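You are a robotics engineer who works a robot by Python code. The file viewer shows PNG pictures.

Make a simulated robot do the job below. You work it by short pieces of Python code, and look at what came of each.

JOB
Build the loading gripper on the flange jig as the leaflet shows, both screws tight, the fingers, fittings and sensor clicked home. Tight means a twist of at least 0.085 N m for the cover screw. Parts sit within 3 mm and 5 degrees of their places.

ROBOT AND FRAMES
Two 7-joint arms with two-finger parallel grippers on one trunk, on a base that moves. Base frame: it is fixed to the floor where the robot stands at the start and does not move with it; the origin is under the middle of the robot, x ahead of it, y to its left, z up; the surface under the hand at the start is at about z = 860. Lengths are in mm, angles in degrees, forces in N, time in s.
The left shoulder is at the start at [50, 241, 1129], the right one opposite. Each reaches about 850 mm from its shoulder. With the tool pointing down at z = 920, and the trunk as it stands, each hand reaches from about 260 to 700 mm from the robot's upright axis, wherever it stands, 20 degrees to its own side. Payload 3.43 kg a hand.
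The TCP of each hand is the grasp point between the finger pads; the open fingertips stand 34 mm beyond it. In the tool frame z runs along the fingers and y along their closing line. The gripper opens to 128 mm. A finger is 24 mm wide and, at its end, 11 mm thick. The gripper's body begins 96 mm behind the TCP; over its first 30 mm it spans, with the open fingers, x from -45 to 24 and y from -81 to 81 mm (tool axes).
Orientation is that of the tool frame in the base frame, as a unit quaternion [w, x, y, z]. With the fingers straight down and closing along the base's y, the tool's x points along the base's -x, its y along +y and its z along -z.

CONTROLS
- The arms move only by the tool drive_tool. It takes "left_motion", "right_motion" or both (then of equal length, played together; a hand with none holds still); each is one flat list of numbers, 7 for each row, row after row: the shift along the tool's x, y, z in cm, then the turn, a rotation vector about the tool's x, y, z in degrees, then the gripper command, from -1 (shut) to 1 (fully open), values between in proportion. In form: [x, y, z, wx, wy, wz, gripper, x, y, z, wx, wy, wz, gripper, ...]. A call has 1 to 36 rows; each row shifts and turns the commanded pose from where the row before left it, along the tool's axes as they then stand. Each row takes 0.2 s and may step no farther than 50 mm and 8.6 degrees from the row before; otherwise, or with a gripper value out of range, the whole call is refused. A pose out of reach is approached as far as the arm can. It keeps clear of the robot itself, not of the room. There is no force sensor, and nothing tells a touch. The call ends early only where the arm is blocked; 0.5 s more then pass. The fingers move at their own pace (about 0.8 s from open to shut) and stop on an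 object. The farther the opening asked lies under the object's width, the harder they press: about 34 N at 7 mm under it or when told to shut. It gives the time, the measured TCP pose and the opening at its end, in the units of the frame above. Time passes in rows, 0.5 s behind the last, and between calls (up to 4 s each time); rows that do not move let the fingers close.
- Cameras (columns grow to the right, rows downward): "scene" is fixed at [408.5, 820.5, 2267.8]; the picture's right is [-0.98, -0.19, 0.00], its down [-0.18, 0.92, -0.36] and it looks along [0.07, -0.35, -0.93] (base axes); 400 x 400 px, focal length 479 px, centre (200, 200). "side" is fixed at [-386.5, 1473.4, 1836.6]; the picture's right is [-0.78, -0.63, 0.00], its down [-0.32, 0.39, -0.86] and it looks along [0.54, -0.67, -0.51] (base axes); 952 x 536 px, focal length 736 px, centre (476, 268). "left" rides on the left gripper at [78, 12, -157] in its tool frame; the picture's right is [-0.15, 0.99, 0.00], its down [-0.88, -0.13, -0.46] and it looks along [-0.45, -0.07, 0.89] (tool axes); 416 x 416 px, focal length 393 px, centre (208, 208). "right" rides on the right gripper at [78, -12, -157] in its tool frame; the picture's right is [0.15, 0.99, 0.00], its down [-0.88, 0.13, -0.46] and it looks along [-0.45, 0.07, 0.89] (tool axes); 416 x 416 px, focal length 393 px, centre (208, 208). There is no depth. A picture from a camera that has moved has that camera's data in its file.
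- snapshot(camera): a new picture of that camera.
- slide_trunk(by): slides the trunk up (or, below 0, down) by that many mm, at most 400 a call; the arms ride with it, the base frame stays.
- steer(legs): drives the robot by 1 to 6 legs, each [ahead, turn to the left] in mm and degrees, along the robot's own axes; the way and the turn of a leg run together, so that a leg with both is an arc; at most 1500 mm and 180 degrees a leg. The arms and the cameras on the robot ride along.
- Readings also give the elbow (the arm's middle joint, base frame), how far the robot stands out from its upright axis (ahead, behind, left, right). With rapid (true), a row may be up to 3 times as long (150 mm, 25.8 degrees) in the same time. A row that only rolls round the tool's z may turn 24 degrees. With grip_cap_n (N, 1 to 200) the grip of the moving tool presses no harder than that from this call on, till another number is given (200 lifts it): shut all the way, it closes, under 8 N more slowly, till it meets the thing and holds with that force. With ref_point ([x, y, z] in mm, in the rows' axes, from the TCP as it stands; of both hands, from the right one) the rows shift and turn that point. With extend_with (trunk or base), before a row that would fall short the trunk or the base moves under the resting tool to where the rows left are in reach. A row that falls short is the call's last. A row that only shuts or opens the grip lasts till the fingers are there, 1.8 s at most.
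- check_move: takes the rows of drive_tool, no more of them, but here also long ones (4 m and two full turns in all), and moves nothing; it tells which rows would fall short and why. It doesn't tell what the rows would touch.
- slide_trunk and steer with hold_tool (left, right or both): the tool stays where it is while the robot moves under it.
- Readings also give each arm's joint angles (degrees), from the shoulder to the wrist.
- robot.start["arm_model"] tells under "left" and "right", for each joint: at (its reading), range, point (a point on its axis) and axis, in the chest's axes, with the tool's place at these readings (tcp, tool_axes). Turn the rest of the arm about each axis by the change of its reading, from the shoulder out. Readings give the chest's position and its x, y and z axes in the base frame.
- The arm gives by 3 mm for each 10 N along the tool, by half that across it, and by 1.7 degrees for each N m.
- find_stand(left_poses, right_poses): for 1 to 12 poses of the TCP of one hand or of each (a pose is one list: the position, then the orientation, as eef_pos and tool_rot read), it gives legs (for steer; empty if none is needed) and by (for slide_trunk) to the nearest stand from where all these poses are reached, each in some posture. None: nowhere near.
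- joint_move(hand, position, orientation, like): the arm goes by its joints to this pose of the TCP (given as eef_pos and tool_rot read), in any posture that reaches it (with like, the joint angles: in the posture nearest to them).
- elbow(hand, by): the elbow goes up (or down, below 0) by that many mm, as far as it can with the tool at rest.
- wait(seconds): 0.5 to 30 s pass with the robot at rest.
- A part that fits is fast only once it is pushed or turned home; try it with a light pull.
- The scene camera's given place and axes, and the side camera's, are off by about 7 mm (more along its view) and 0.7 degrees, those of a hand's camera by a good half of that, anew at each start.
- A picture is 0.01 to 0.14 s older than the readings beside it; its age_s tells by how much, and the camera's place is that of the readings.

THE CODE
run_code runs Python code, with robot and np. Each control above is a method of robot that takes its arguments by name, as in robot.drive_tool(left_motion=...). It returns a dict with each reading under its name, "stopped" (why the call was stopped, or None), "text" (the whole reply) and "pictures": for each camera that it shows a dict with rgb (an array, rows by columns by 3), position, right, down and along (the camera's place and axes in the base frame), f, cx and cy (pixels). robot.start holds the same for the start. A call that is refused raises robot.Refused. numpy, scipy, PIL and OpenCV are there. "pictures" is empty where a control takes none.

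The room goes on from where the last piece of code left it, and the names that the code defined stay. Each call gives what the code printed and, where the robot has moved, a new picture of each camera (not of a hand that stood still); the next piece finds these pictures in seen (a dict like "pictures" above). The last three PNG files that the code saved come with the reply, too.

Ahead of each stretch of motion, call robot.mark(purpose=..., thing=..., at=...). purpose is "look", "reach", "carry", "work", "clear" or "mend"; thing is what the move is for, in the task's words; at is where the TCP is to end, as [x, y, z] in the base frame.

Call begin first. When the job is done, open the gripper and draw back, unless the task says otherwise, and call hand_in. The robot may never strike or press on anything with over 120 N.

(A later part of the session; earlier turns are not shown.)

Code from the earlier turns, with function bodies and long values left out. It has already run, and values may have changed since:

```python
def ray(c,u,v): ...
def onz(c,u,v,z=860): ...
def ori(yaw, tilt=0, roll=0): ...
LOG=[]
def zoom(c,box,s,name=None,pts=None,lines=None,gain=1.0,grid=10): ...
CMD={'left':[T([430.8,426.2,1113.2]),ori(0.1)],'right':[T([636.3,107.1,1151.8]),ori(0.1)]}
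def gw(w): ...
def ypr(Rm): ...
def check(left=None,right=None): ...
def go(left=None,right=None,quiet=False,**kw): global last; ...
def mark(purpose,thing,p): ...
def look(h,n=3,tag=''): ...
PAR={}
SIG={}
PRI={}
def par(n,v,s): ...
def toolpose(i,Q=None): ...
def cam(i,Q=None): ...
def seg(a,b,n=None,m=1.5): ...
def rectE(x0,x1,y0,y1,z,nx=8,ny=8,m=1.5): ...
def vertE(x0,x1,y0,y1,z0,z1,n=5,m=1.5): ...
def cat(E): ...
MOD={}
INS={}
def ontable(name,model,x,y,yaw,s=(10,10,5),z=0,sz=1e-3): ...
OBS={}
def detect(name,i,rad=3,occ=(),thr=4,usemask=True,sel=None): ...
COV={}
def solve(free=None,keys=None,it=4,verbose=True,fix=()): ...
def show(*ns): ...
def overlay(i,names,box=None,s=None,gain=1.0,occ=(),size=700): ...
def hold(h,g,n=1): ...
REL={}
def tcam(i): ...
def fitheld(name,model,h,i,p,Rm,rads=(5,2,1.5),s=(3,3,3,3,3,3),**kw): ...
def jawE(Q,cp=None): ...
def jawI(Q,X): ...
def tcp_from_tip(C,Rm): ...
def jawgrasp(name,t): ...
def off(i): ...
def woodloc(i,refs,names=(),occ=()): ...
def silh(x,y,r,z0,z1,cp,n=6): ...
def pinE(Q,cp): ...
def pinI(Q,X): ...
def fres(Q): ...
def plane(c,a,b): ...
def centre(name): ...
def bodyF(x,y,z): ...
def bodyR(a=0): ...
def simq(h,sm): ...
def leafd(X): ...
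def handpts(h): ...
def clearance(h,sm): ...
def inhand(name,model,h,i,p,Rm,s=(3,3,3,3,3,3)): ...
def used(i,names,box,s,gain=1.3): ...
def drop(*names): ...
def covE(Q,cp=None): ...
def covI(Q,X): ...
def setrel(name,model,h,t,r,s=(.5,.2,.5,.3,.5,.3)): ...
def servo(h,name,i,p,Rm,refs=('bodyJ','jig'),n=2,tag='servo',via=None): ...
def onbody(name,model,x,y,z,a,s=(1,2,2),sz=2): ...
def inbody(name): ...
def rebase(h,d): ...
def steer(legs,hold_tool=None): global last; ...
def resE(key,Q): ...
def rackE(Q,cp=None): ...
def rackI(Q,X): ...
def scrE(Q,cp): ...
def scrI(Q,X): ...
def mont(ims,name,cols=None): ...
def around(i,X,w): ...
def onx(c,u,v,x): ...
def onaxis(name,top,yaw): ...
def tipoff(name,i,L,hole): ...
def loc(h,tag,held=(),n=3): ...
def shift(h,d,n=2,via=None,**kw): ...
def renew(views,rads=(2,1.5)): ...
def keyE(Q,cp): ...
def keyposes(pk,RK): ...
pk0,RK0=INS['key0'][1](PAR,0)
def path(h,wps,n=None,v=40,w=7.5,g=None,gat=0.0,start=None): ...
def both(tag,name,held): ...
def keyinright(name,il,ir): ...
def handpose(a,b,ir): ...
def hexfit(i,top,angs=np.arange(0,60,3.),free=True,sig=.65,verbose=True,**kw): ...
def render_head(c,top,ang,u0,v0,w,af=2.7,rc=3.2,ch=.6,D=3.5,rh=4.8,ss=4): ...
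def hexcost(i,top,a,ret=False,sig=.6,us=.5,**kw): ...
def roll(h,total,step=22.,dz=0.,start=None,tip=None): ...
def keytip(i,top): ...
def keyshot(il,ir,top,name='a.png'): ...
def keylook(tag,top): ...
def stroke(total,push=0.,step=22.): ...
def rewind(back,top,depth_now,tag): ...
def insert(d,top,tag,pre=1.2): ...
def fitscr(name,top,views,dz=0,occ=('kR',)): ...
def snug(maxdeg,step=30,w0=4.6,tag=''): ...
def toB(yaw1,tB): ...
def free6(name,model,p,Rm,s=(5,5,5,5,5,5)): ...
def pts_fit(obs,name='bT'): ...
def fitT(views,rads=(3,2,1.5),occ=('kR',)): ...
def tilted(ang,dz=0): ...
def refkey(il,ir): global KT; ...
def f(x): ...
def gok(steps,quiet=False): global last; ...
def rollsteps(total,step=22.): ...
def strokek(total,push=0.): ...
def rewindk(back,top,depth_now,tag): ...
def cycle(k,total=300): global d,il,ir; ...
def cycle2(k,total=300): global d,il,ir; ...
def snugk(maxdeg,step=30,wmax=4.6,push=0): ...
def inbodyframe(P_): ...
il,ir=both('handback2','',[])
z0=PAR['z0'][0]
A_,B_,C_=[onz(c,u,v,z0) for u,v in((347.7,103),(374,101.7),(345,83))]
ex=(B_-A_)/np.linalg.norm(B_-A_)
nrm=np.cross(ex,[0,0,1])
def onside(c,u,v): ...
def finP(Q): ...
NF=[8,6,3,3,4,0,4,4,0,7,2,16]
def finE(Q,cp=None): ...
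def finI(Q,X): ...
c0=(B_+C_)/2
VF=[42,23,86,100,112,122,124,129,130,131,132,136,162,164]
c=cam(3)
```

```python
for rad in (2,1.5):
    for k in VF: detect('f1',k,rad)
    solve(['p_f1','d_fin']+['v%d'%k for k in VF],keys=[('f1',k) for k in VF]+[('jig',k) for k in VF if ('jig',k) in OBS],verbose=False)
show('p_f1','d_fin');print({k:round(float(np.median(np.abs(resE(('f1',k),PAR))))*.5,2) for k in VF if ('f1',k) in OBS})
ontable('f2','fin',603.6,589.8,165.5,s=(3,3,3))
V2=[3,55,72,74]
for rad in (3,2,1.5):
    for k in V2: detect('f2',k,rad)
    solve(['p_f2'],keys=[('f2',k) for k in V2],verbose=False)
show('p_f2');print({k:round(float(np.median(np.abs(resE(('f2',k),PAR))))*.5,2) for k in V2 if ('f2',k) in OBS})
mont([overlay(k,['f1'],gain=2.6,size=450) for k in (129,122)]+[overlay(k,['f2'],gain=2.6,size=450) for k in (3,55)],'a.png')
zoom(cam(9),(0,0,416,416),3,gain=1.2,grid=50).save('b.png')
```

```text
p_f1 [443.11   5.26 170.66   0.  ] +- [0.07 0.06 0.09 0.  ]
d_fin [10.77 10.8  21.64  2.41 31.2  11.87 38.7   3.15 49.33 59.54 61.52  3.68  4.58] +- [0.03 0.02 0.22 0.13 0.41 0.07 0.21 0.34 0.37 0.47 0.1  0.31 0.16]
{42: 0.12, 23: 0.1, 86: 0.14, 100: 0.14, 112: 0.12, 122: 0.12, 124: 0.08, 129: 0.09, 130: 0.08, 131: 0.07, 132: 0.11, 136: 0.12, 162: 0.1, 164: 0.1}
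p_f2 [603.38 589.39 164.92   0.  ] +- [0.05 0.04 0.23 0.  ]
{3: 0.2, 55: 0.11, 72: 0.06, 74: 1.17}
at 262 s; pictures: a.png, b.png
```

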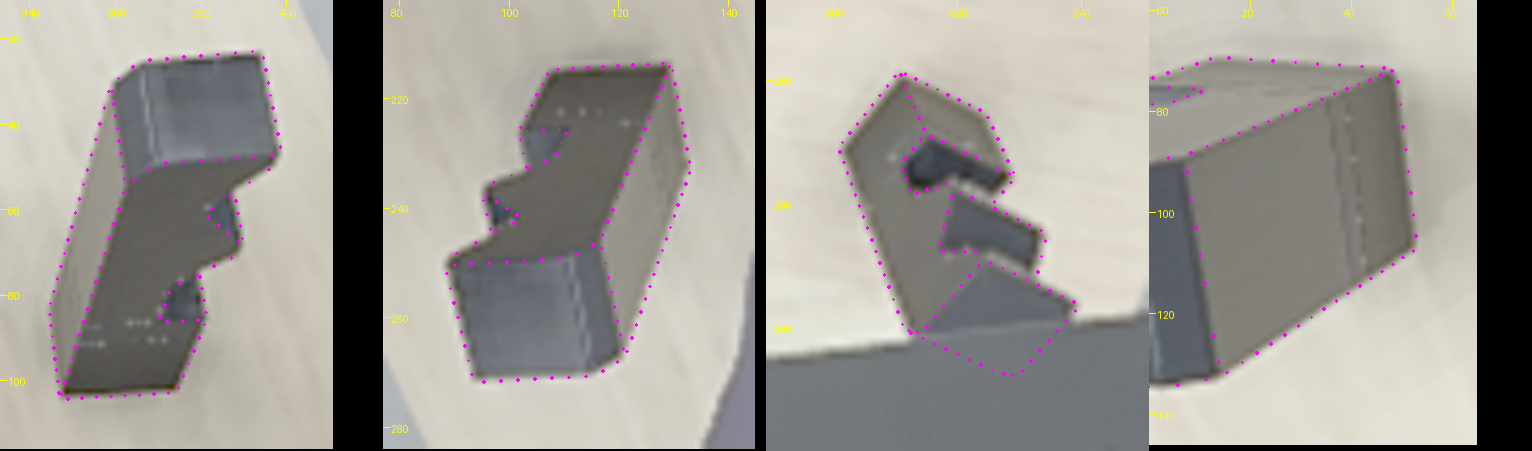

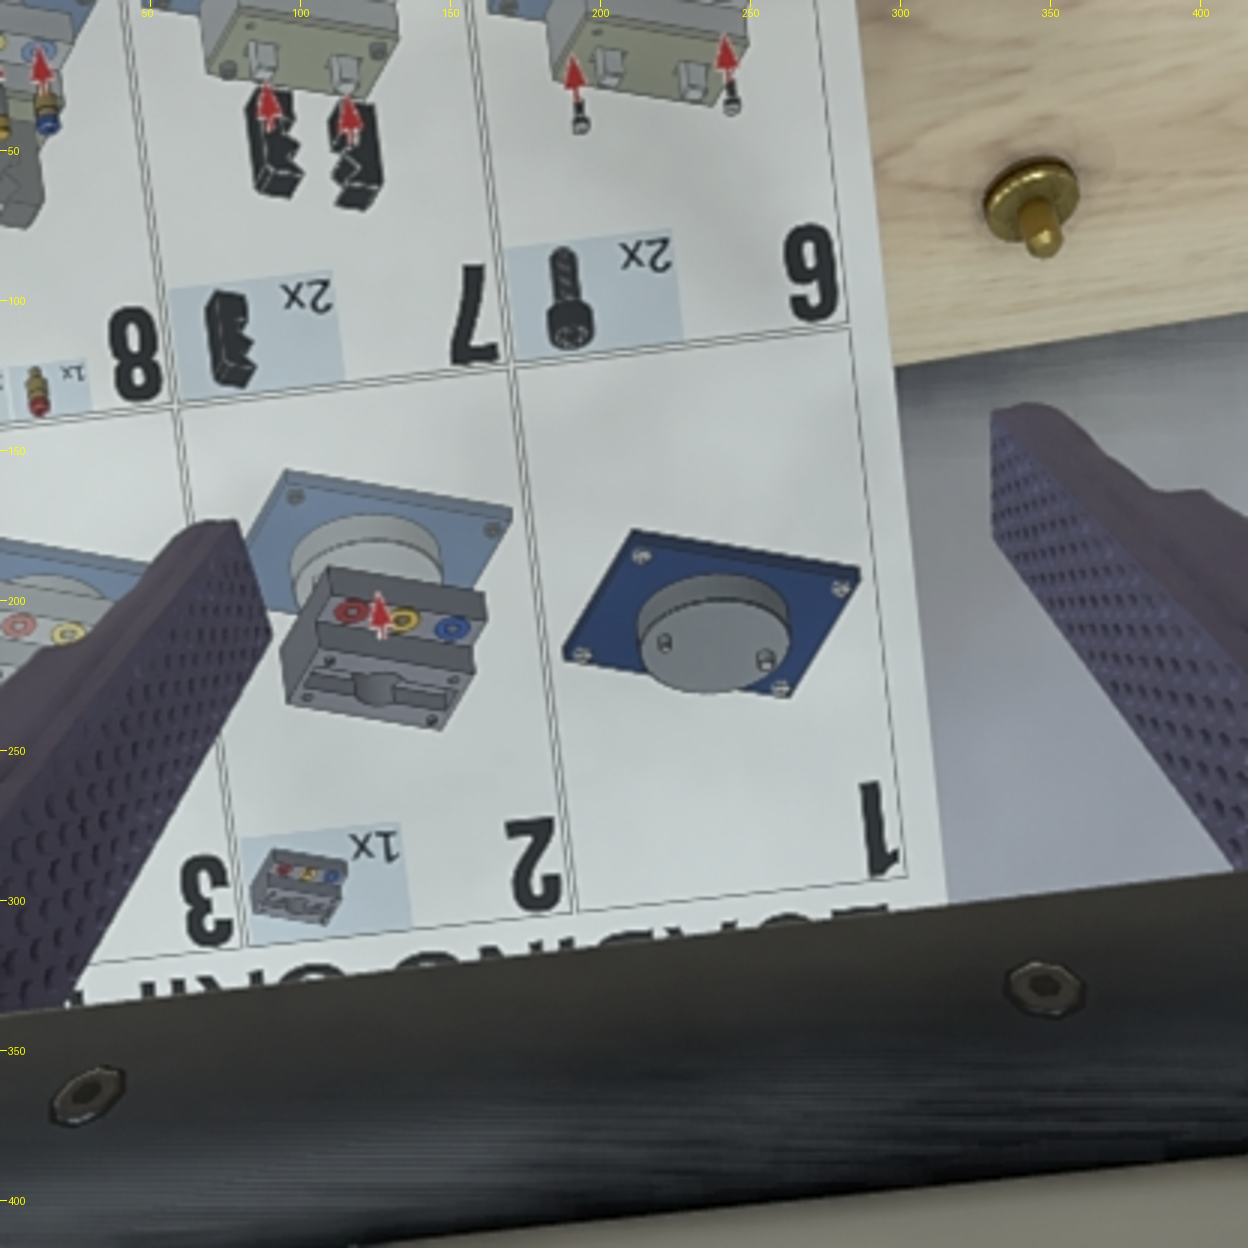

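```python
print(PAR['d_jaw']);inbody('jawL');inbody('jawR')
for k in list(OBS):
    if k[0] in('jawL','jawR','f1','f2'): OBS.pop(k)
renew([171,172,173,175],rads=(3,2,1.5))
def refjaws(views,names=('jawL','jawR'),occ=()):
    for n in names:
        PRI['p_'+n]=PAR['p_'+n].copy();SIG['p_'+n][:]=[1,2,2,.3]
    for rad in (3,2,1.5):
        for k in views:
            for n in names: detect(n,k,rad,occ=['covJ','bodyJ']+[o for o in ('jawL','jawR') if o!=n]+list(occ))
        solve(['p_'+n for n in names],keys=[(n,k) for n in names for k in views],verbose=False)
    for n in names: inbody(n)
    drop(*names)
refjaws([171,172,173,175],occ=['kR'])
mont([overlay(k,['jawL','jawR'],gain=1.3,size=560,occ=['covJ','bodyJ']) for k in (171,172,175)],'a.png')
```

```text
[16.61  9.9  11.68  5.59  6.07 34.66]
jawL in body [-0.4  25.49 29.66] yaw 90.23 sd [0.04 0.12 0.23 0.28]
jawR in body [ -0.24 -26.81  29.97] yaw 89.28 sd [0.06 0.14 0.27 0.78]
p_bodyJ [569.67  52.85   0.51  30.4 ] +- [0.08 0.1  0.06 0.  ]
p_covJ [569.81  52.66   0.65  72.5 ] +- [0.08 0.1  0.05 0.  ]
{('covJ', 171): 0.21, ('bodyJ', 171): 0.1, ('jig', 171): 0.16, ('covJ', 172): 0.25, ('bodyJ', 172): 0.1, ('jig', 172): 0.14, ('covJ', 173): 0.19, ('bodyJ', 173): 0.25, ('jig', 173): 0.06, ('covJ', 175): 0.19, ('bodyJ', 175): 0.28, ('jig', 175): 0.07}
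jawL in body [-0.23 23.72 29.92] yaw 87.62 sd [0.06 0.09 0.63 0.15]
jawR in body [  0.24 -27.12  30.39] yaw 90.41 sd [0.06 0.11 0.56 0.13]
at 262 s; pictures: a.png
```

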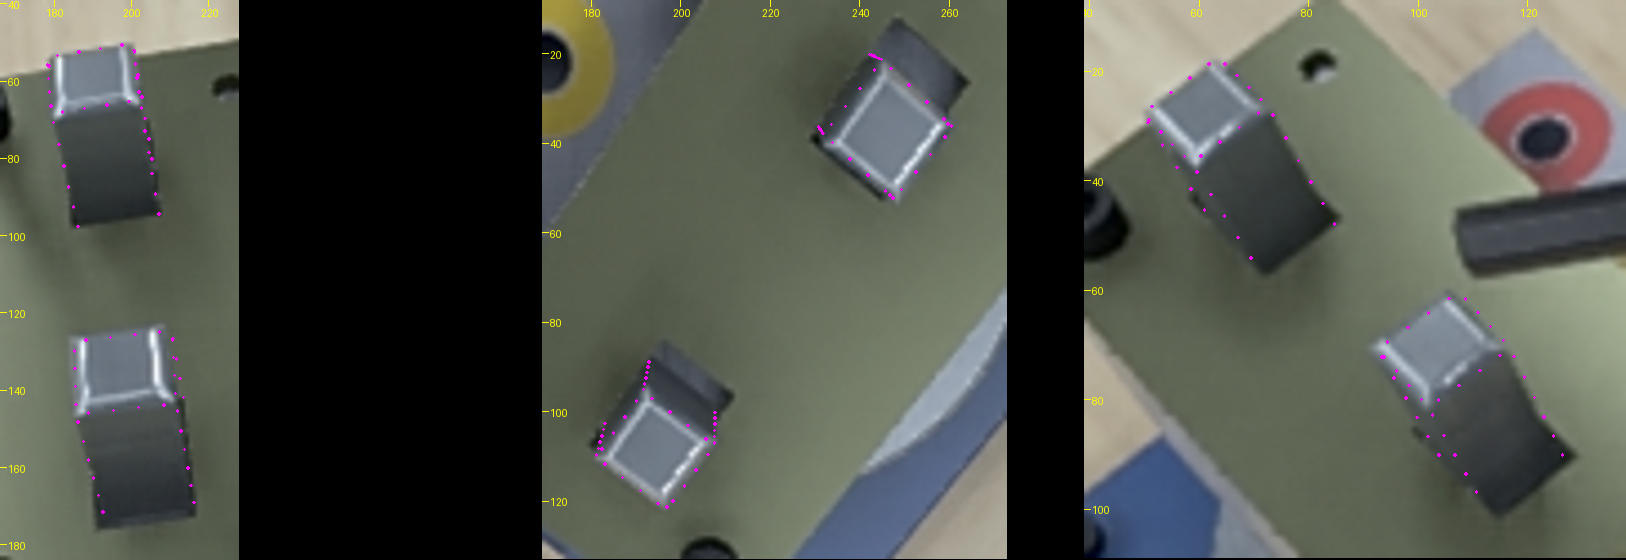

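```python
par('d_post',[6,6,1.2,1.8,16.8],[.3,.3,.5,.7,.7])
def postE(Q,cp=None):
    a,b,c,h,H=Q['d_post']
    return cat(vertE(-a,a,-b,b,0,H-h,8,1.)+rectE(-a,a,-b,b,H-h,5,5,1.5)+rectE(-a+c,a-c,-b+c,b-c,H,5,5,1.2))
def postI(Q,X):
    a,b,c,h,H=Q['d_post'];k=np.clip((X[...,2]-(H-h))/h,0,1)*c
    return (np.abs(X[...,0])<a-k-.1)&(np.abs(X[...,1])<b-k-.1)&(X[...,2]<H-.1)&(X[...,2]>-6)
MOD['post']=(postE,postI,['d_post'])
def refposts(views,names=('poL','poR'),occ=(),dims=False,rads=(2.5,1.5,1.2,1.2)):
    for rad in rads:
        for k in views:
            for n in names: detect(n,k,rad,occ=[o for o in ('poL','poR') if o!=n]+list(occ))
        solve(['p_'+n for n in names]+(['d_post'] if dims else []),keys=[(n,k) for n in names for k in views],verbose=False)
    for n in names: inbody(n)
    print({(n,k):round(float(np.median(np.abs(resE((n,k),PAR))))*.5,2) for n in names for k in views if (n,k) in OBS})
    drop(*names)
onbody('poL','post',0.3,23.5,47.9,0,s=(1,2,1),sz=1e-3);onbody('poR','post',0,-27,47.9,0,s=(1,2,1),sz=1e-3)
refposts([171,172,173,175,168,170,162,160],occ=['kR'],dims=True);show('d_post')
mont([overlay(k,['poL','poR'],gain=1.3,size=560) for k in (171,172,175,168)],'a.png')
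```

```text
poL in body [ 0.31 23.27 47.9 ] yaw 0.97 sd [0.03 0.04 0.35 0.  ]
poR in body [  0.15 -27.21  47.9 ] yaw 0.25 sd [0.03 0.04 0.35 0.  ]
{('poL', 171): 0.34, ('poL', 172): 0.45, ('poL', 173): 0.17, ('poL', 175): 0.16, ('poL', 168): 0.26, ('poL', 170): 0.36, ('poR', 171): 0.39, ('poR', 172): 0.24, ('poR', 173): 0.35, ('poR', 175): 0.26, ('poR', 168): 0.19, ('poR', 170): 0.24, ('poR', 162): 0.44, ('poR', 160): 0.89}
d_post [ 5.81  5.92  0.59  1.83 17.07] +- [0.02 0.03 0.03 0.2  0.06]
at 262 s; pictures: a.png
```

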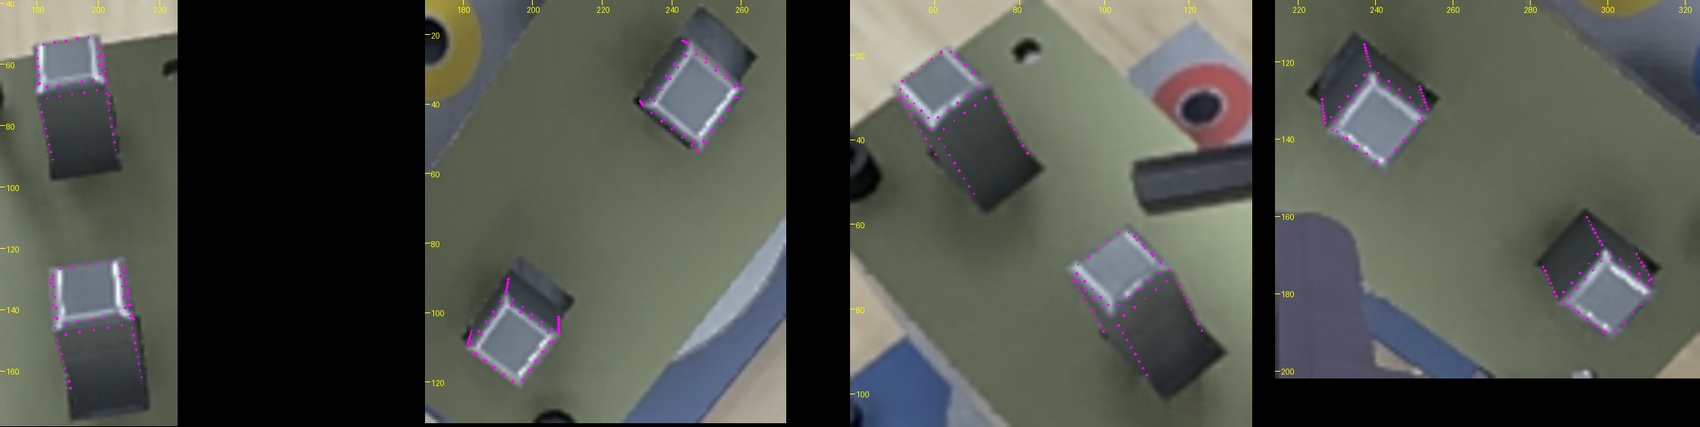

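```python
def fingrasp(name,i=0):
    a,b=INS[name][1](PAR,i);yaw=np.degrees(np.arctan2(b[1,0],b[0,0]))-180
    return a+b@[0.3,0,64],ori(yaw)
pF1,RF1=fingrasp('f1');print(pF1,ypr(RF1))
pr,Rr=CMD['right']
sR=hold('right',gw(24),1)+path('right',[(pr-42*Rr[:,2],Rr),(np.array([478,62,1035.]),ori(-20,0,17)),(pF1+[0,0,48],RF1)],v=36,w=7)
sR=[(p,r,gw(24) if j<4 else gw(48)) for j,(p,r,g) in enumerate(sR)]
kp,kR_=INS['kL'][1](PAR,il)
for p,r,g in sR: print((r.T@(kp-p)).round(0),end=' ')
check(None,sR+path('right',[(pF1,RF1)],start=sR[-1][:2],n=3));print(simq('right',sR)[-1])
t,r=REL['kL']();print(t)
pK=np.array([700.1,537.5,z0+34+0.8]);RK_=ori(-98.6)
sL=path('left',[(np.array([615,290,1008.]),ori(15,-28)),(np.array([660,440,985.]),ori(-45,-8)),(pK+[-4,-10,38],ori(-92)),(pK+[0,0,14],RK_)],v=42,w=8)
check(sL,None);clearance('left',sL)
for p,Rm,g in sL:
    K=p+(t+np.array([[0,0,0],[92,0,0],[0,-33,0]])@r.T)@Rm.T;print(K[0].round(0),K[2].round(0),int(leafd(K).min()))
```

```text
[442.81   5.31 923.44] [-9.34 -0.    0.  ]
[-1. -1.  5.] [-1. -3. 21.] [-1. -2. 46.] [-4. 17. 57.] [-10.  36.  61.] [-17.  56.  59.] [-25.  76.  53.] [-35.  96.  42.] [-47. 118.  25.] [-61. 139.  -5.] [-74. 153. -36.] [-80. 159. -53.] right (15, np.float64(29.2), np.float64(6.3))
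every row is in reach
[104.53  25.13 -87.59 126.22 -74.33  89.12 -69.3    0.  ]
[67.25 -0.   30.82]
left (23, np.float64(19.8), np.float64(7.5))
every row is in reach
left leaflet [123, 123, 125, 128, 133, 137, 136, 135, 134, 134, 135, 129, 120, 111, 103, 95, 88, 82, 77, 73, 72, 67, 63] zmin 874
[ 546.  156. 1024.] [ 572.  136. 1024.] 180
[ 543.  171. 1023.] [ 567.  149. 1024.] 177
[ 542.  191. 1022.] [ 563.  166. 1023.] 173
[ 541.  212. 1020.] [ 559.  184. 1021.] 169
[ 541.  234. 1017.] [ 555.  205. 1018.] 164
[ 542.  258. 1014.] [ 553.  227. 1015.] 159
[ 545.  282. 1011.] [ 552.  250. 1011.] 154
[ 549.  309. 1007.] [ 552.  276. 1008.] 148
[ 554.  336. 1002.] [ 553.  303. 1004.] 142
[560. 363. 997.] [555. 331. 999.] 137
[568. 391. 991.] [559. 359. 993.] 130
[577. 418. 984.] [564. 388. 986.] 124
[587. 444. 978.] [570. 415. 979.] 118
[598. 468. 971.] [578. 442. 971.] 113
[610. 491. 964.] [587. 467. 964.] 107
[623. 511. 958.] [597. 491. 958.] 102
[636. 530. 951.] [608. 514. 951.] 97
[650. 548. 942.] [620. 535. 943.] 91
[665. 564. 933.] [633. 555. 933.] 85
[679. 578. 921.] [647. 573. 921.] 81
[693. 591. 907.] [660. 590. 907.] 79
[705. 600. 890.] [672. 603. 890.] 76
[710. 604. 877.] [678. 609. 878.] 75
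at 262 s; pictures: scene, side
```

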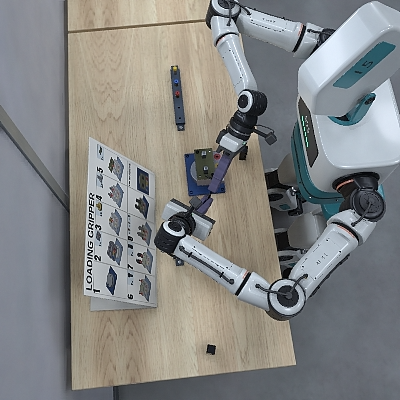

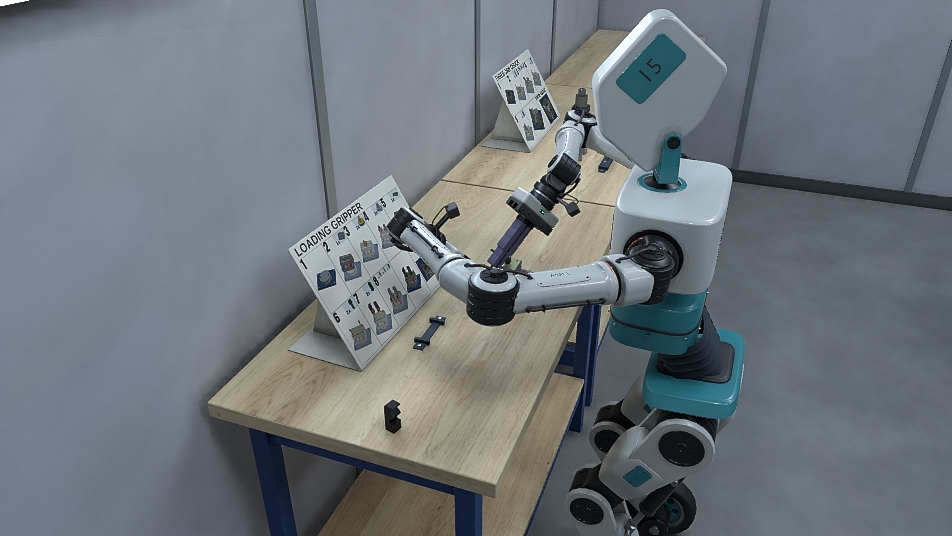

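```python
mark('reach','finger',pF1)
go(None,sR)
il,ir=both('pre f1','',[])
for rad in (3,2,1.5):
    n=detect('kL',il,rad);solve(['h_kL'],keys=[('kL',il)],verbose=False)
print(n,REL['kL'](),COV['h_kL']);drop('kL')
for rad in (4,2,1.5):
    n=detect('f1',ir,rad);detect('jig',ir,rad,occ=['bodyJ']);solve(['v%d'%ir],verbose=False)
print(n,off(ir),COV['v%d'%ir])
mont([overlay(il,['kL'],box=(60,0,360,300),gain=1.5,size=700),overlay(ir,['f1'],gain=2.5,size=700)],'a.png')
```

```text
t 265.4 chest [ 152.68   60.92 1133.3 ]
right pos [444.23   3.47 972.6 ] ypr [-9.32 -0.23  0.02] err [ 1.42 -1.84  1.16] rerr [0.05 0.22 0.02] w 48.2 q [105.2, 25.6, -88.2, 126.3, -73.8, 88.4, -70.0] elb [ 482.65 -292.91 1210.9 ]
view 177 left pre f1
view 178 right pre f1
67 (array([67.38,  0.24, 30.91]), array([[-1.  , -0.  , -0.01],
       [-0.  ,  1.  ,  0.  ],
       [ 0.01,  0.  , -1.  ]])) [0.08 0.09 0.76 0.49 0.96 0.12]
113 [ 1.49 -0.39  1.12] [0.12 0.08 0.29 0.05 0.05 0.04]
at 265 s; pictures: scene, right, side, a.png
```

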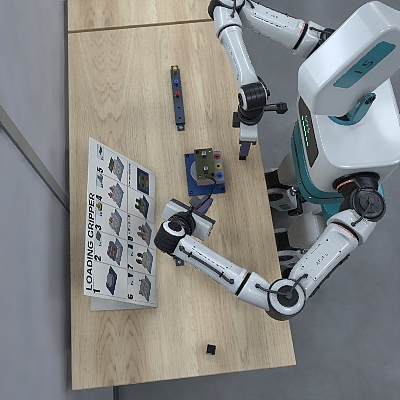

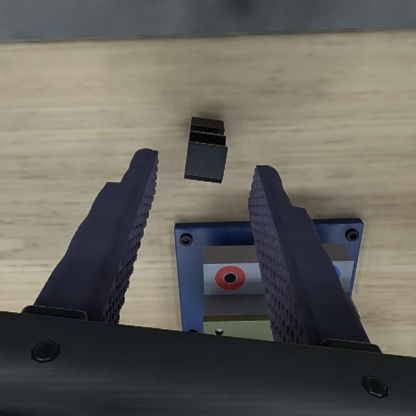

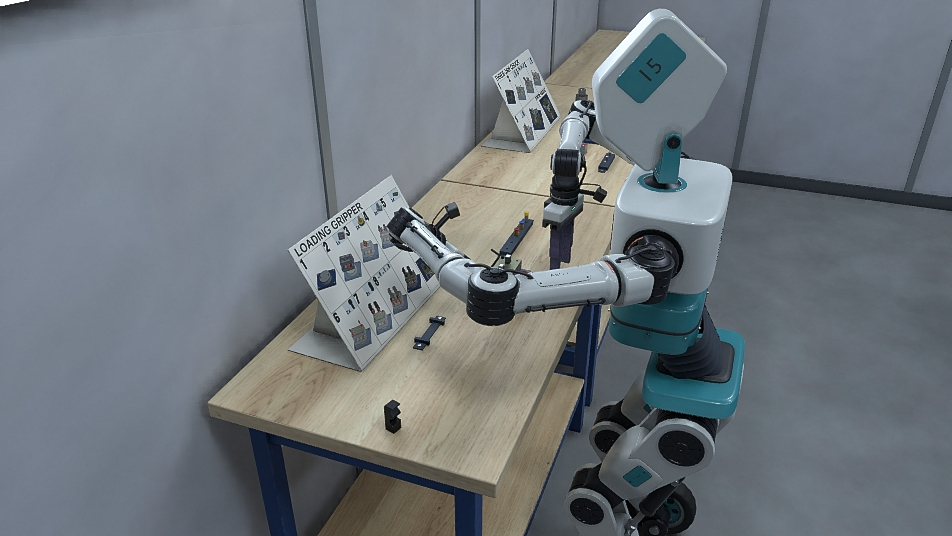

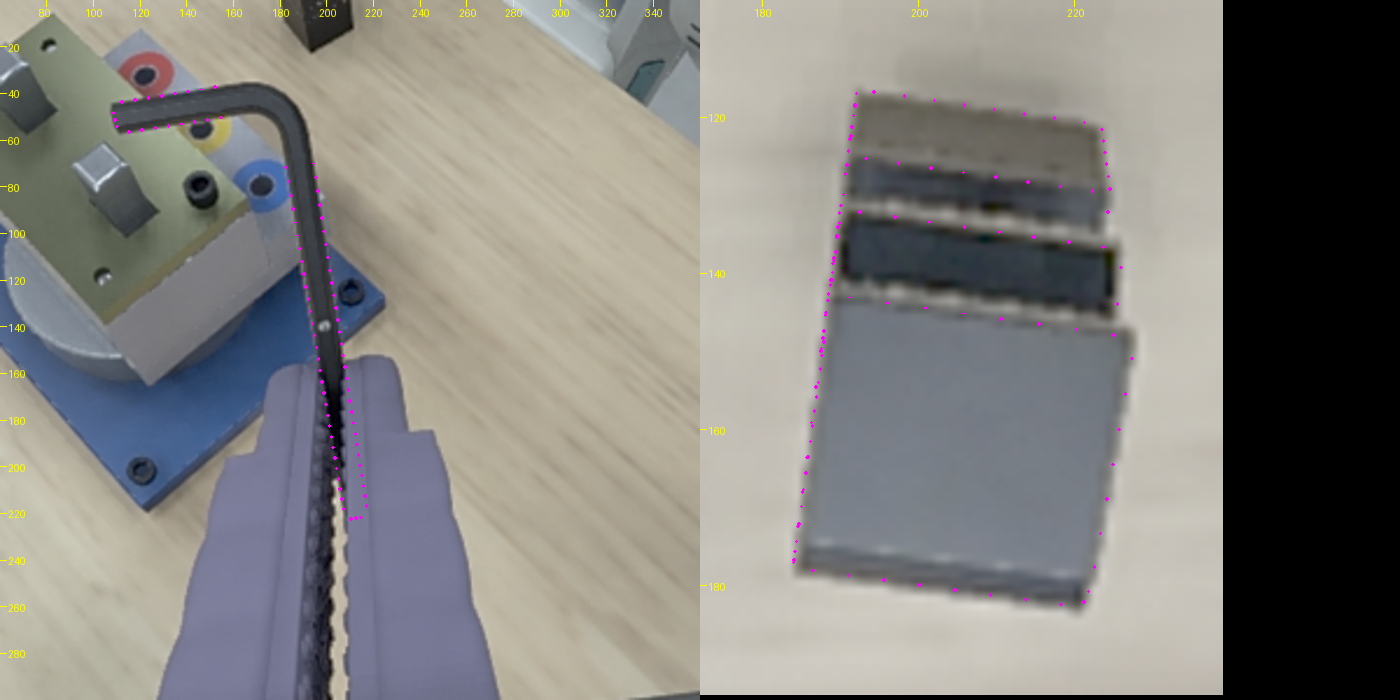

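```python
mark('carry','hex key',pK)
go(sL,None)
look('left',3,'keyback');i=len(LOG)-1
try: woodloc(i,[55,72],names=['f2'])
except Exception as e: print('wood',e)
for rad in (3,2,1.5):
    n=detect('kL',i,rad);solve(['h_kL'],keys=[('kL',i)],verbose=False)
print(n,REL['kL'](),COV['h_kL']);drop('kL')
print(INS['kL'][1](PAR,i)[0],pk0,toolpose(i)[0],off(72),off(73),off(74),toolpose(73)[0])
mont([overlay(i,['kL'],box=(0,0,416,416),gain=1.5,size=800)],'a.png')
```

```text
t 270.4 chest [ 154.17   60.99 1132.5 ]
left pos [699.19 537.46 907.  ] ypr [-98.24   0.07  -0.09] err [-0.91 -0.04 -1.24] rerr [-0.06  0.1   0.36] w 4.4 q [97.6, 54.1, -102.0, 59.5, 96.8, -87.4, -93.5] elb [ 397.67  542.43 1154.5 ]
view 179 left keyback
view 179 [7, 6] dv [-0.75  0.8  -0.35  0.    0.01 -0.03] sd [0.09 0.08 0.14] tool-cmd [-1.63  0.45 -1.28]
56 (array([67.23,  0.13, 30.13]), array([[-1.,  0., -0.],
       [ 0.,  1.,  0.],
       [ 0.,  0., -1.]])) [0.08 0.1  0.65 0.49 0.96 0.14]
[708.16 604.48 876.84] [707.99 603.39 861.94] [698.47 537.95 906.96] [-1.5  -0.1  -1.52] [-1.8  -0.25 -1.04] [-0.58 -0.88 -0.16] [698.33 537.23 893.79]
at 270 s; pictures: scene, left, side, a.png
```

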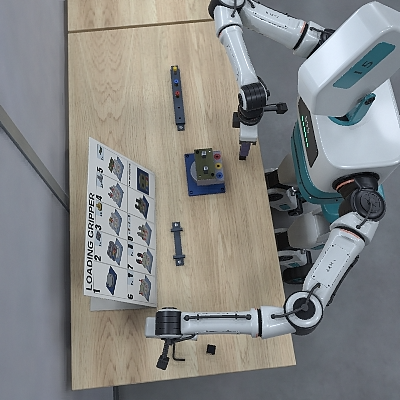

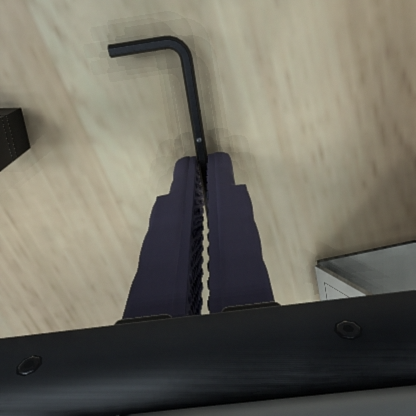

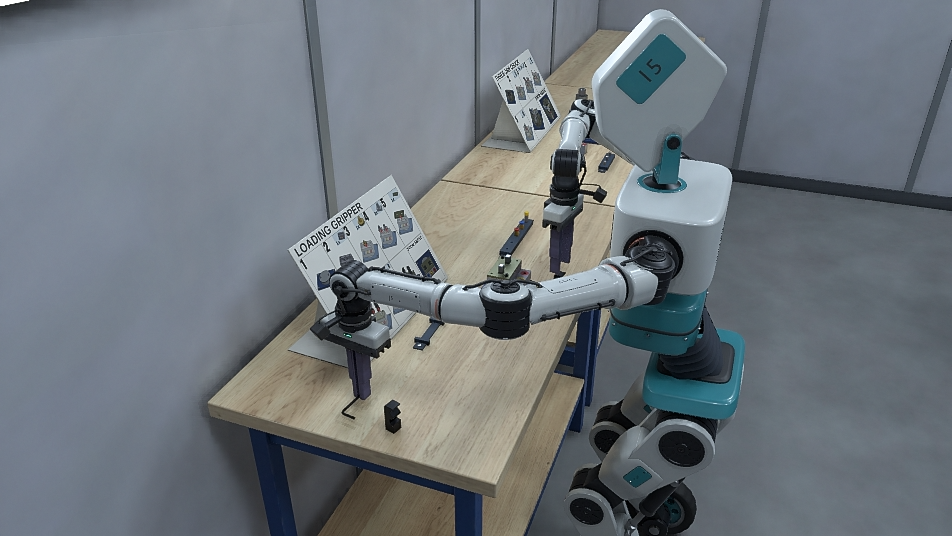

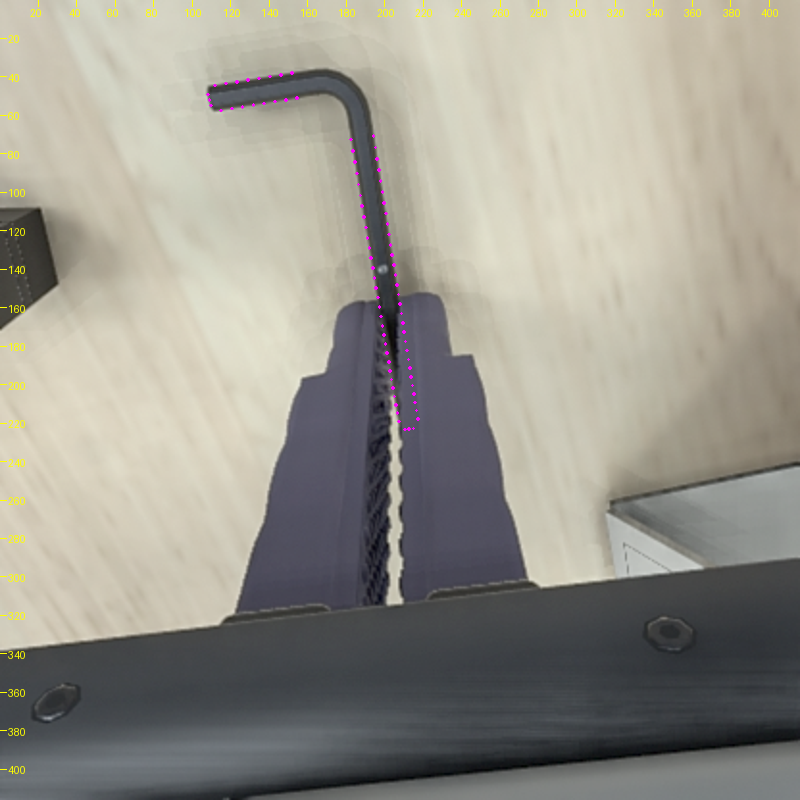

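```python
pl,Rl=CMD['left'];p1=pl+[-0.2,-0.8,-13.1]
s=path('left',[(p1,Rl)],n=3)+[(p1,Rl,-1),(p1,Rl,gw(22))]
pF2,RF2=fingrasp('f2');print(pF2,ypr(RF2))
s2=path('left',[(p1+[-1,0,24],ori(-95)),(np.array([672,552,966.]),ori(-68)),(pF2+[0,0,48],RF2)],start=s[-1][:2],v=36,w=8,g=gw(22))
s2=[(p,r,gw(22) if j<3 else gw(48)) for j,(p,r,g) in enumerate(s2)]
clearance('left',s2);print([(p.round(0).tolist()) for p,r,g in s2])
go(s,None)
look('left',3,'keydown');i=len(LOG)-1
woodloc(i,[55,72],names=['f2'])
ontable('key1','key',pk0[0],pk0[1],-98.6,s=(3,3,3),z=2.5)
for rad in (4,2,1.5):
    n=detect('key1',i,rad);solve(['p_key1'],keys=[('key1',i)],verbose=False)
print(n,PAR['p_key1'],PAR['p_key0']);drop('key1')
overlay(i,['key1'],box=(0,0,416,416),gain=1.5,size=800).save('a.png')
if n>40 and np.linalg.norm(PAR['p_key1'][:2]-pk0[:2])<5:
    mark('reach','finger',pF2)
    go(s2,None)
    look('left',3,'pre f2');il=len(LOG)-1
    for rad in (4,2,1.5):
        n=detect('f2',il,rad);solve(['v%d'%il],verbose=False)
    print(n,off(il),COV['v%d'%il])
    overlay(il,['f2'],gain=2.5,size=700).save('b.png')
```

```text
[603.09 589.47 923.44] [-15.08  -0.     0.  ]
left leaflet [65, 77, 91, 106, 119, 130, 141, 153, 163, 171, 179, 187, 191] zmin 876
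[[699.0, 537.0, 911.0], [697.0, 537.0, 930.0], [691.0, 541.0, 947.0], [682.0, 546.0, 960.0], [673.0, 551.0, 966.0], [665.0, 556.0, 967.0], [656.0, 561.0, 969.0], [647.0, 566.0, 970.0], [637.0, 571.0, 970.0], [627.0, 577.0, 971.0], [617.0, 582.0, 971.0], [608.0, 587.0, 971.0], [603.0, 589.0, 971.0]]
t 271.7 chest [ 154.04   60.92 1132.5 ]
left pos [699.02 536.57 894.2 ] ypr [-98.08  -0.03  -0.32] err [-0.88 -0.13 -0.94] rerr [0.07 0.32 0.52] w 22.7 q [96.1, 54.2, -101.9, 59.9, 96.6, -86.0, -93.2] elb [ 397.3   541.92 1150.8 ]
view 180 left keydown
view 180 [5, 6] dv [-0.62  0.9  -0.45  0.    0.   -0.04] sd [0.08 0.08 0.13] tool-cmd [-1.77  0.3  -1.07]
82 [707.58 603.55 -98.84   2.5 ] [707.99 603.39 -98.61   2.5 ]
t 274.6 chest [ 153.95   60.95 1132.3 ]
left pos [602.28 588.84 972.3 ] ypr [-14.82  -0.23   0.12] err [-0.82 -0.63  0.86] rerr [0.17 0.19 0.26] w 48.4 q [109.5, 73.4, -101.7, 78.9, 93.9, -98.1, -9.7] elb [ 308.15  595.42 1165.4 ]
view 181 left pre f2
115 [-0.42 -0.49 -0.09] [0.14 0.09 0.4  0.05 0.05 0.06]
at 275 s; pictures: scene, left, side, a.png, b.png
```

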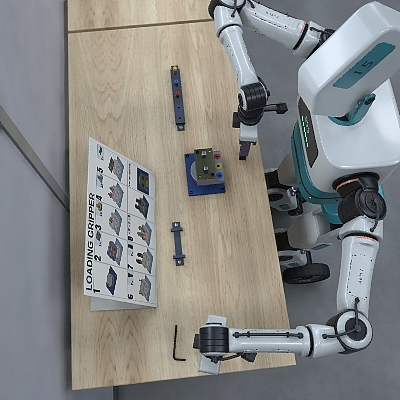

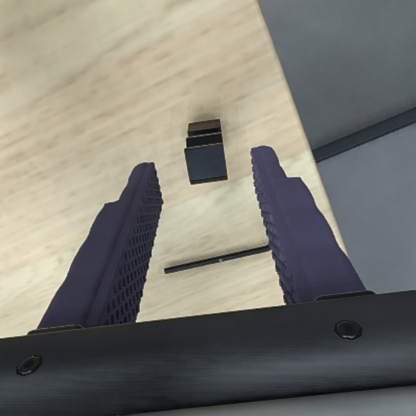

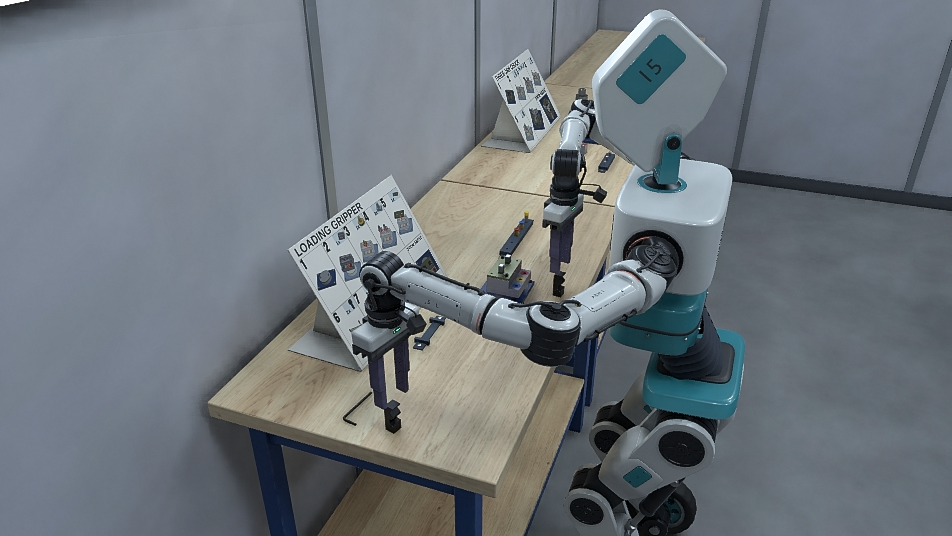

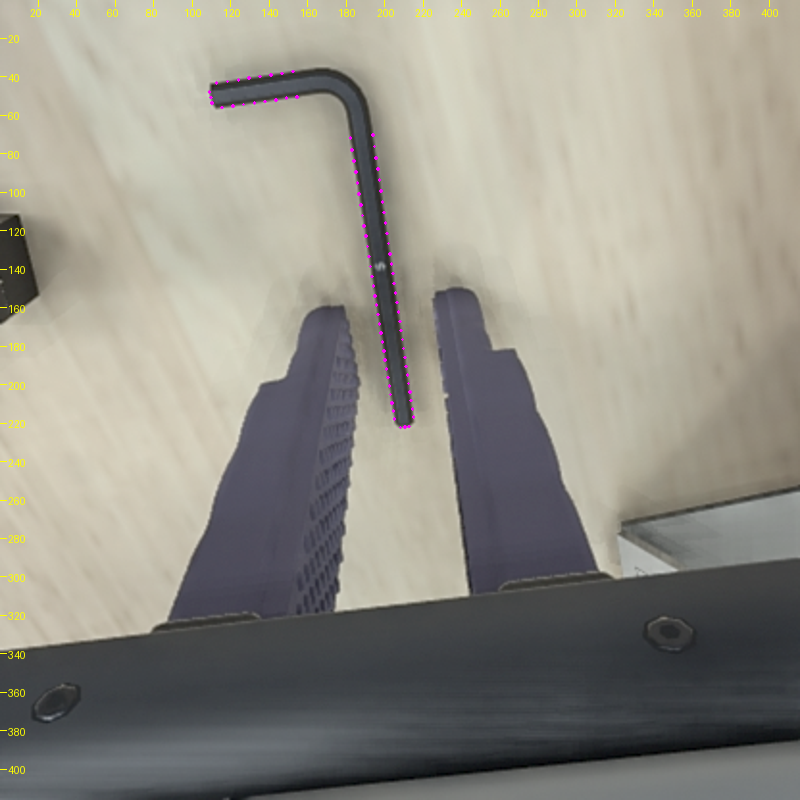

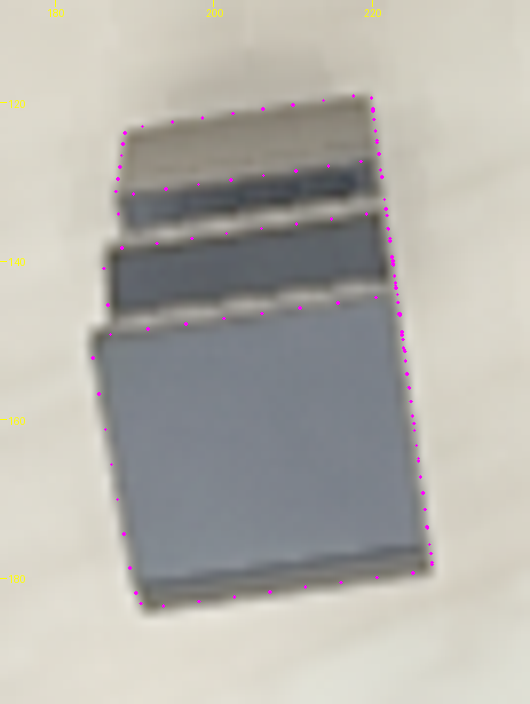

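```python
def descend(h,i,p,Rm,w0,w1,n=4,k=1.0):
    o=off(i)*k;Ro=toolpose(i)[1]@LOG[i]['cmd'][1].T
    s=path(h,[(p-o,Ro.T@Rm)],n=n)
    return [(a,b,gw(w0 if j<n-2 else w1)) for j,(a,b,g) in enumerate(s)]
sl=descend('left',il,pF2,RF2,48,32);sr=descend('right',ir,pF1,RF1,48,32,k=.8)
mark('reach','fingers',pF1)
go(sl+[sl[-1],(sl[-1][0],sl[-1][1],-1)],sr+[sr[-1],(sr[-1][0],sr[-1][1],-1)])
il,ir=both('grip fingers','',[])
for nm,src,h,k in (('fL','f2','left',il),('fR','f1','right',ir)):
    a,b=INS[src][1](PAR,0);fitheld(nm,'fin',h,k,a,b,rads=(4,2,1.5),s=(2,.5,1,.5,2,.7));print(REL[nm]()[1].round(3))
mont([overlay(il,['fL'],gain=2.5,size=700),overlay(ir,['fR'],gain=2.5,size=700)],'a.png')
```

```text
t 276.5 chest [ 154.04   60.92 1132.3 ]
left pos [601.41 589.42 923.  ] ypr [-14.94   0.22  -0.23] err [-2.1  -0.55 -0.53] rerr [-0.1  -0.01  0.46] w 22.0 q [103.6, 74.8, -102.6, 80.3, 93.7, -90.9, -9.9] elb [ 301.23  598.79 1153.6 ]
right pos [441.74   4.23 923.5 ] ypr [-8.98  0.23 -0.02] err [ 0.12 -1.39  0.96] rerr [0.19 0.03 0.42] w 21.6 q [101.0, 24.8, -94.2, 128.4, -82.0, 84.2, -68.0] elb [ 488.81 -288.84 1186.8 ]
view 182 left grip fingers
view 183 right grip fingers
fL 56 res 0.1651002447864745 d [-0.39 -0.56 -1.47  0.04 -1.43 -0.14] sd [0.2  0.12 0.58 0.35 0.15 0.4 ] rel [-1.    0.36 62.17]
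[[ 1.    0.    0.02]
 [ 0.   -1.   -0.  ]
 [ 0.02  0.   -1.  ]]
fR 95 res 0.16034960356979255 d [ 0.45 -1.31 -2.05  0.08  0.2   0.34] sd [0.2  0.07 0.54 0.12 0.16 0.26] rel [-0.29 -0.18 61.86]
[[ 1.    0.01 -0.01]
 [ 0.01 -1.    0.  ]
 [-0.01 -0.   -1.  ]]
at 277 s; pictures: scene, right, left, side, a.png
```

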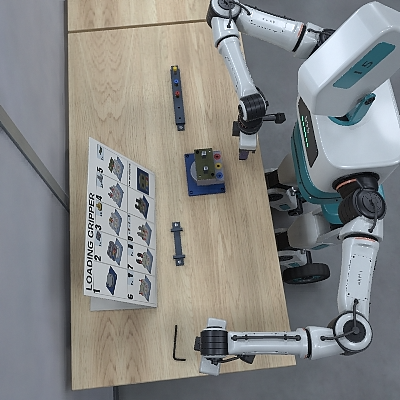

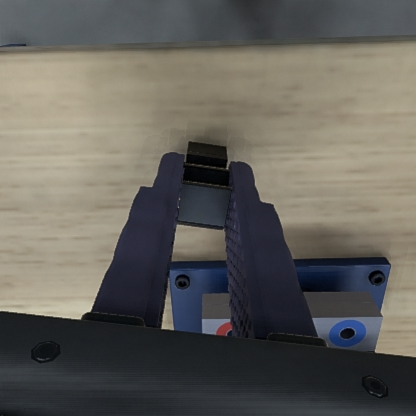

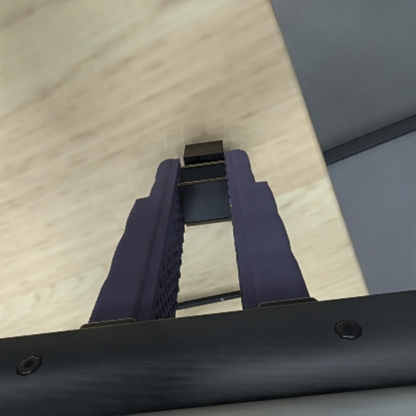

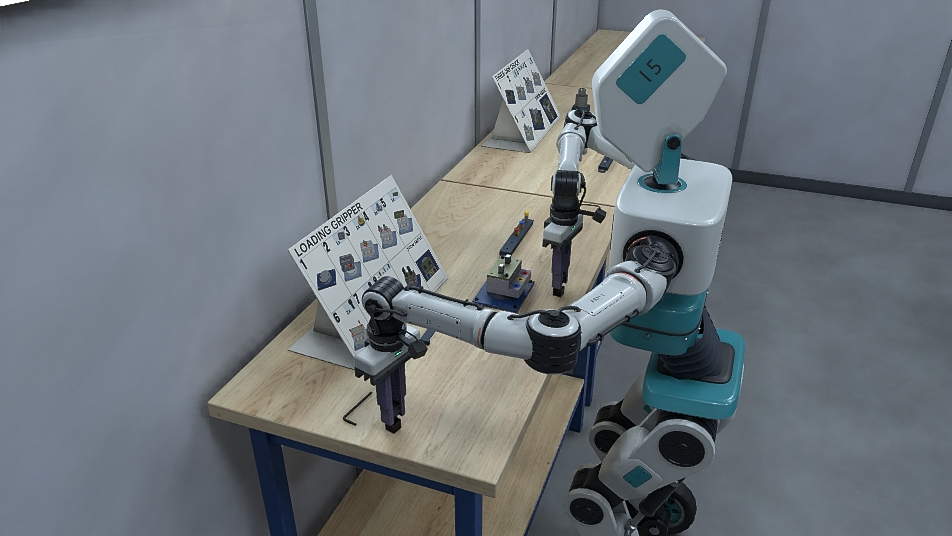

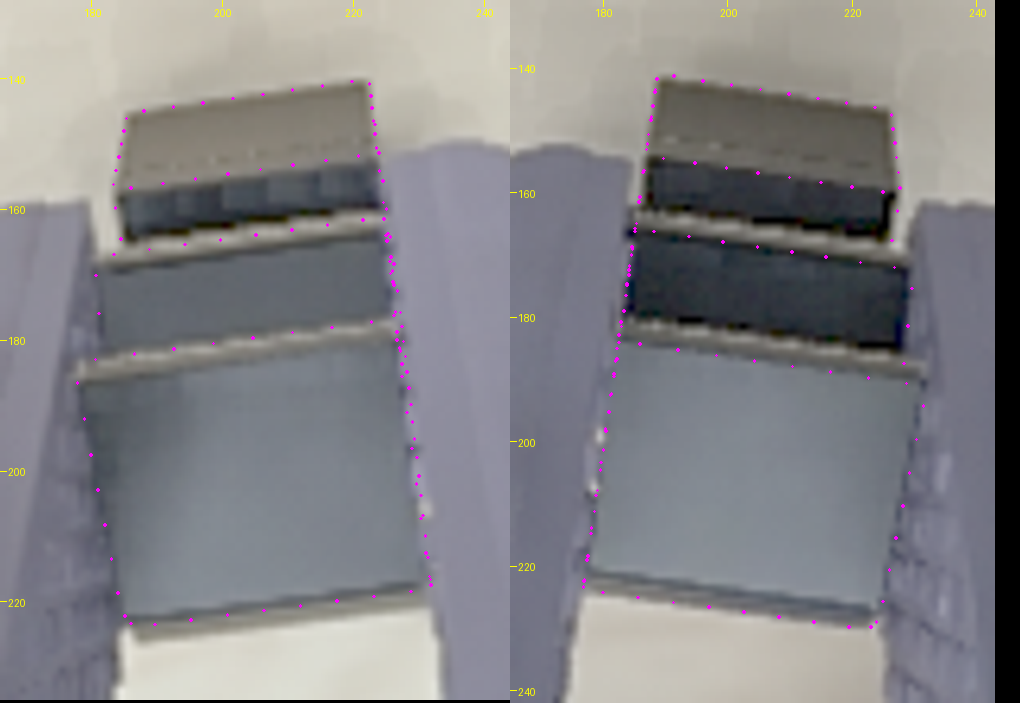

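```python
drop('f1','f2')
def standfit(nm,src,h,k):
    q=PAR['p_'+src];tp,tR=toolpose(k)
    a,b=INS[src][1](PAR,0);loc_=tR.T@(a-tp);loc_[1]=0;a=tp+tR@loc_
    ontable(nm+'t','fin',a[0],a[1],ypr(tR)[0]+180,s=(1.5,1.5,.6))
    for rad in (2,1.5,1.2):
        n=detect(nm+'t',k,rad);solve(['p_'+nm+'t'],keys=[(nm+'t',k)],verbose=False)
    print(n,np.median(np.abs(resE((nm+'t',k),PAR)))*.5,PAR['p_'+nm+'t'],'was',q);drop(nm+'t')
    inhand(nm,'fin',h,k,*INS[nm+'t'][1](PAR,0),s=(.5,.2,.5,.3,.5,.3));print(REL[nm]())
woodloc(il,[181,180]);
try: woodloc(ir,[178],names=['jig','bodyJ'])
except Exception as e: print(e)
standfit('fL','f2','left',il);standfit('fR','f1','right',ir)
mont([overlay(il,['fL'],gain=2.5,size=700),overlay(ir,['fR'],gain=2.5,size=700)],'a.png')
```

```text
view 182 [5, 0] dv [-0.24  0.38 -0.21  0.01  0.    0.01] sd [0.13 0.22 0.46] tool-cmd [-1.36 -0.56 -0.66]
view 183 [3] dv [-0.13  0.38 -0.25  0.02  0.02 -0.03] sd [0.13 0.11 0.17] tool-cmd [ 0.21 -0.92  0.55]
51 0.20425870391651915 [603.39 589.09 165.16   0.  ] was [603.38 589.39 164.92   0.  ]
(array([-1.04,  0.32, 63.44]), array([[ 1., -0., -0.],
       [-0., -1., -0.],
       [-0.,  0., -1.]]))
75 0.19657488615028015 [442.88   4.47 170.85   0.  ] was [443.11   5.26 170.66   0.  ]
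(array([-0.85, -0.06, 63.66]), array([[ 1.,  0., -0.],
       [ 0., -1., -0.],
       [-0.,  0., -1.]]))
at 277 s; pictures: a.png
```

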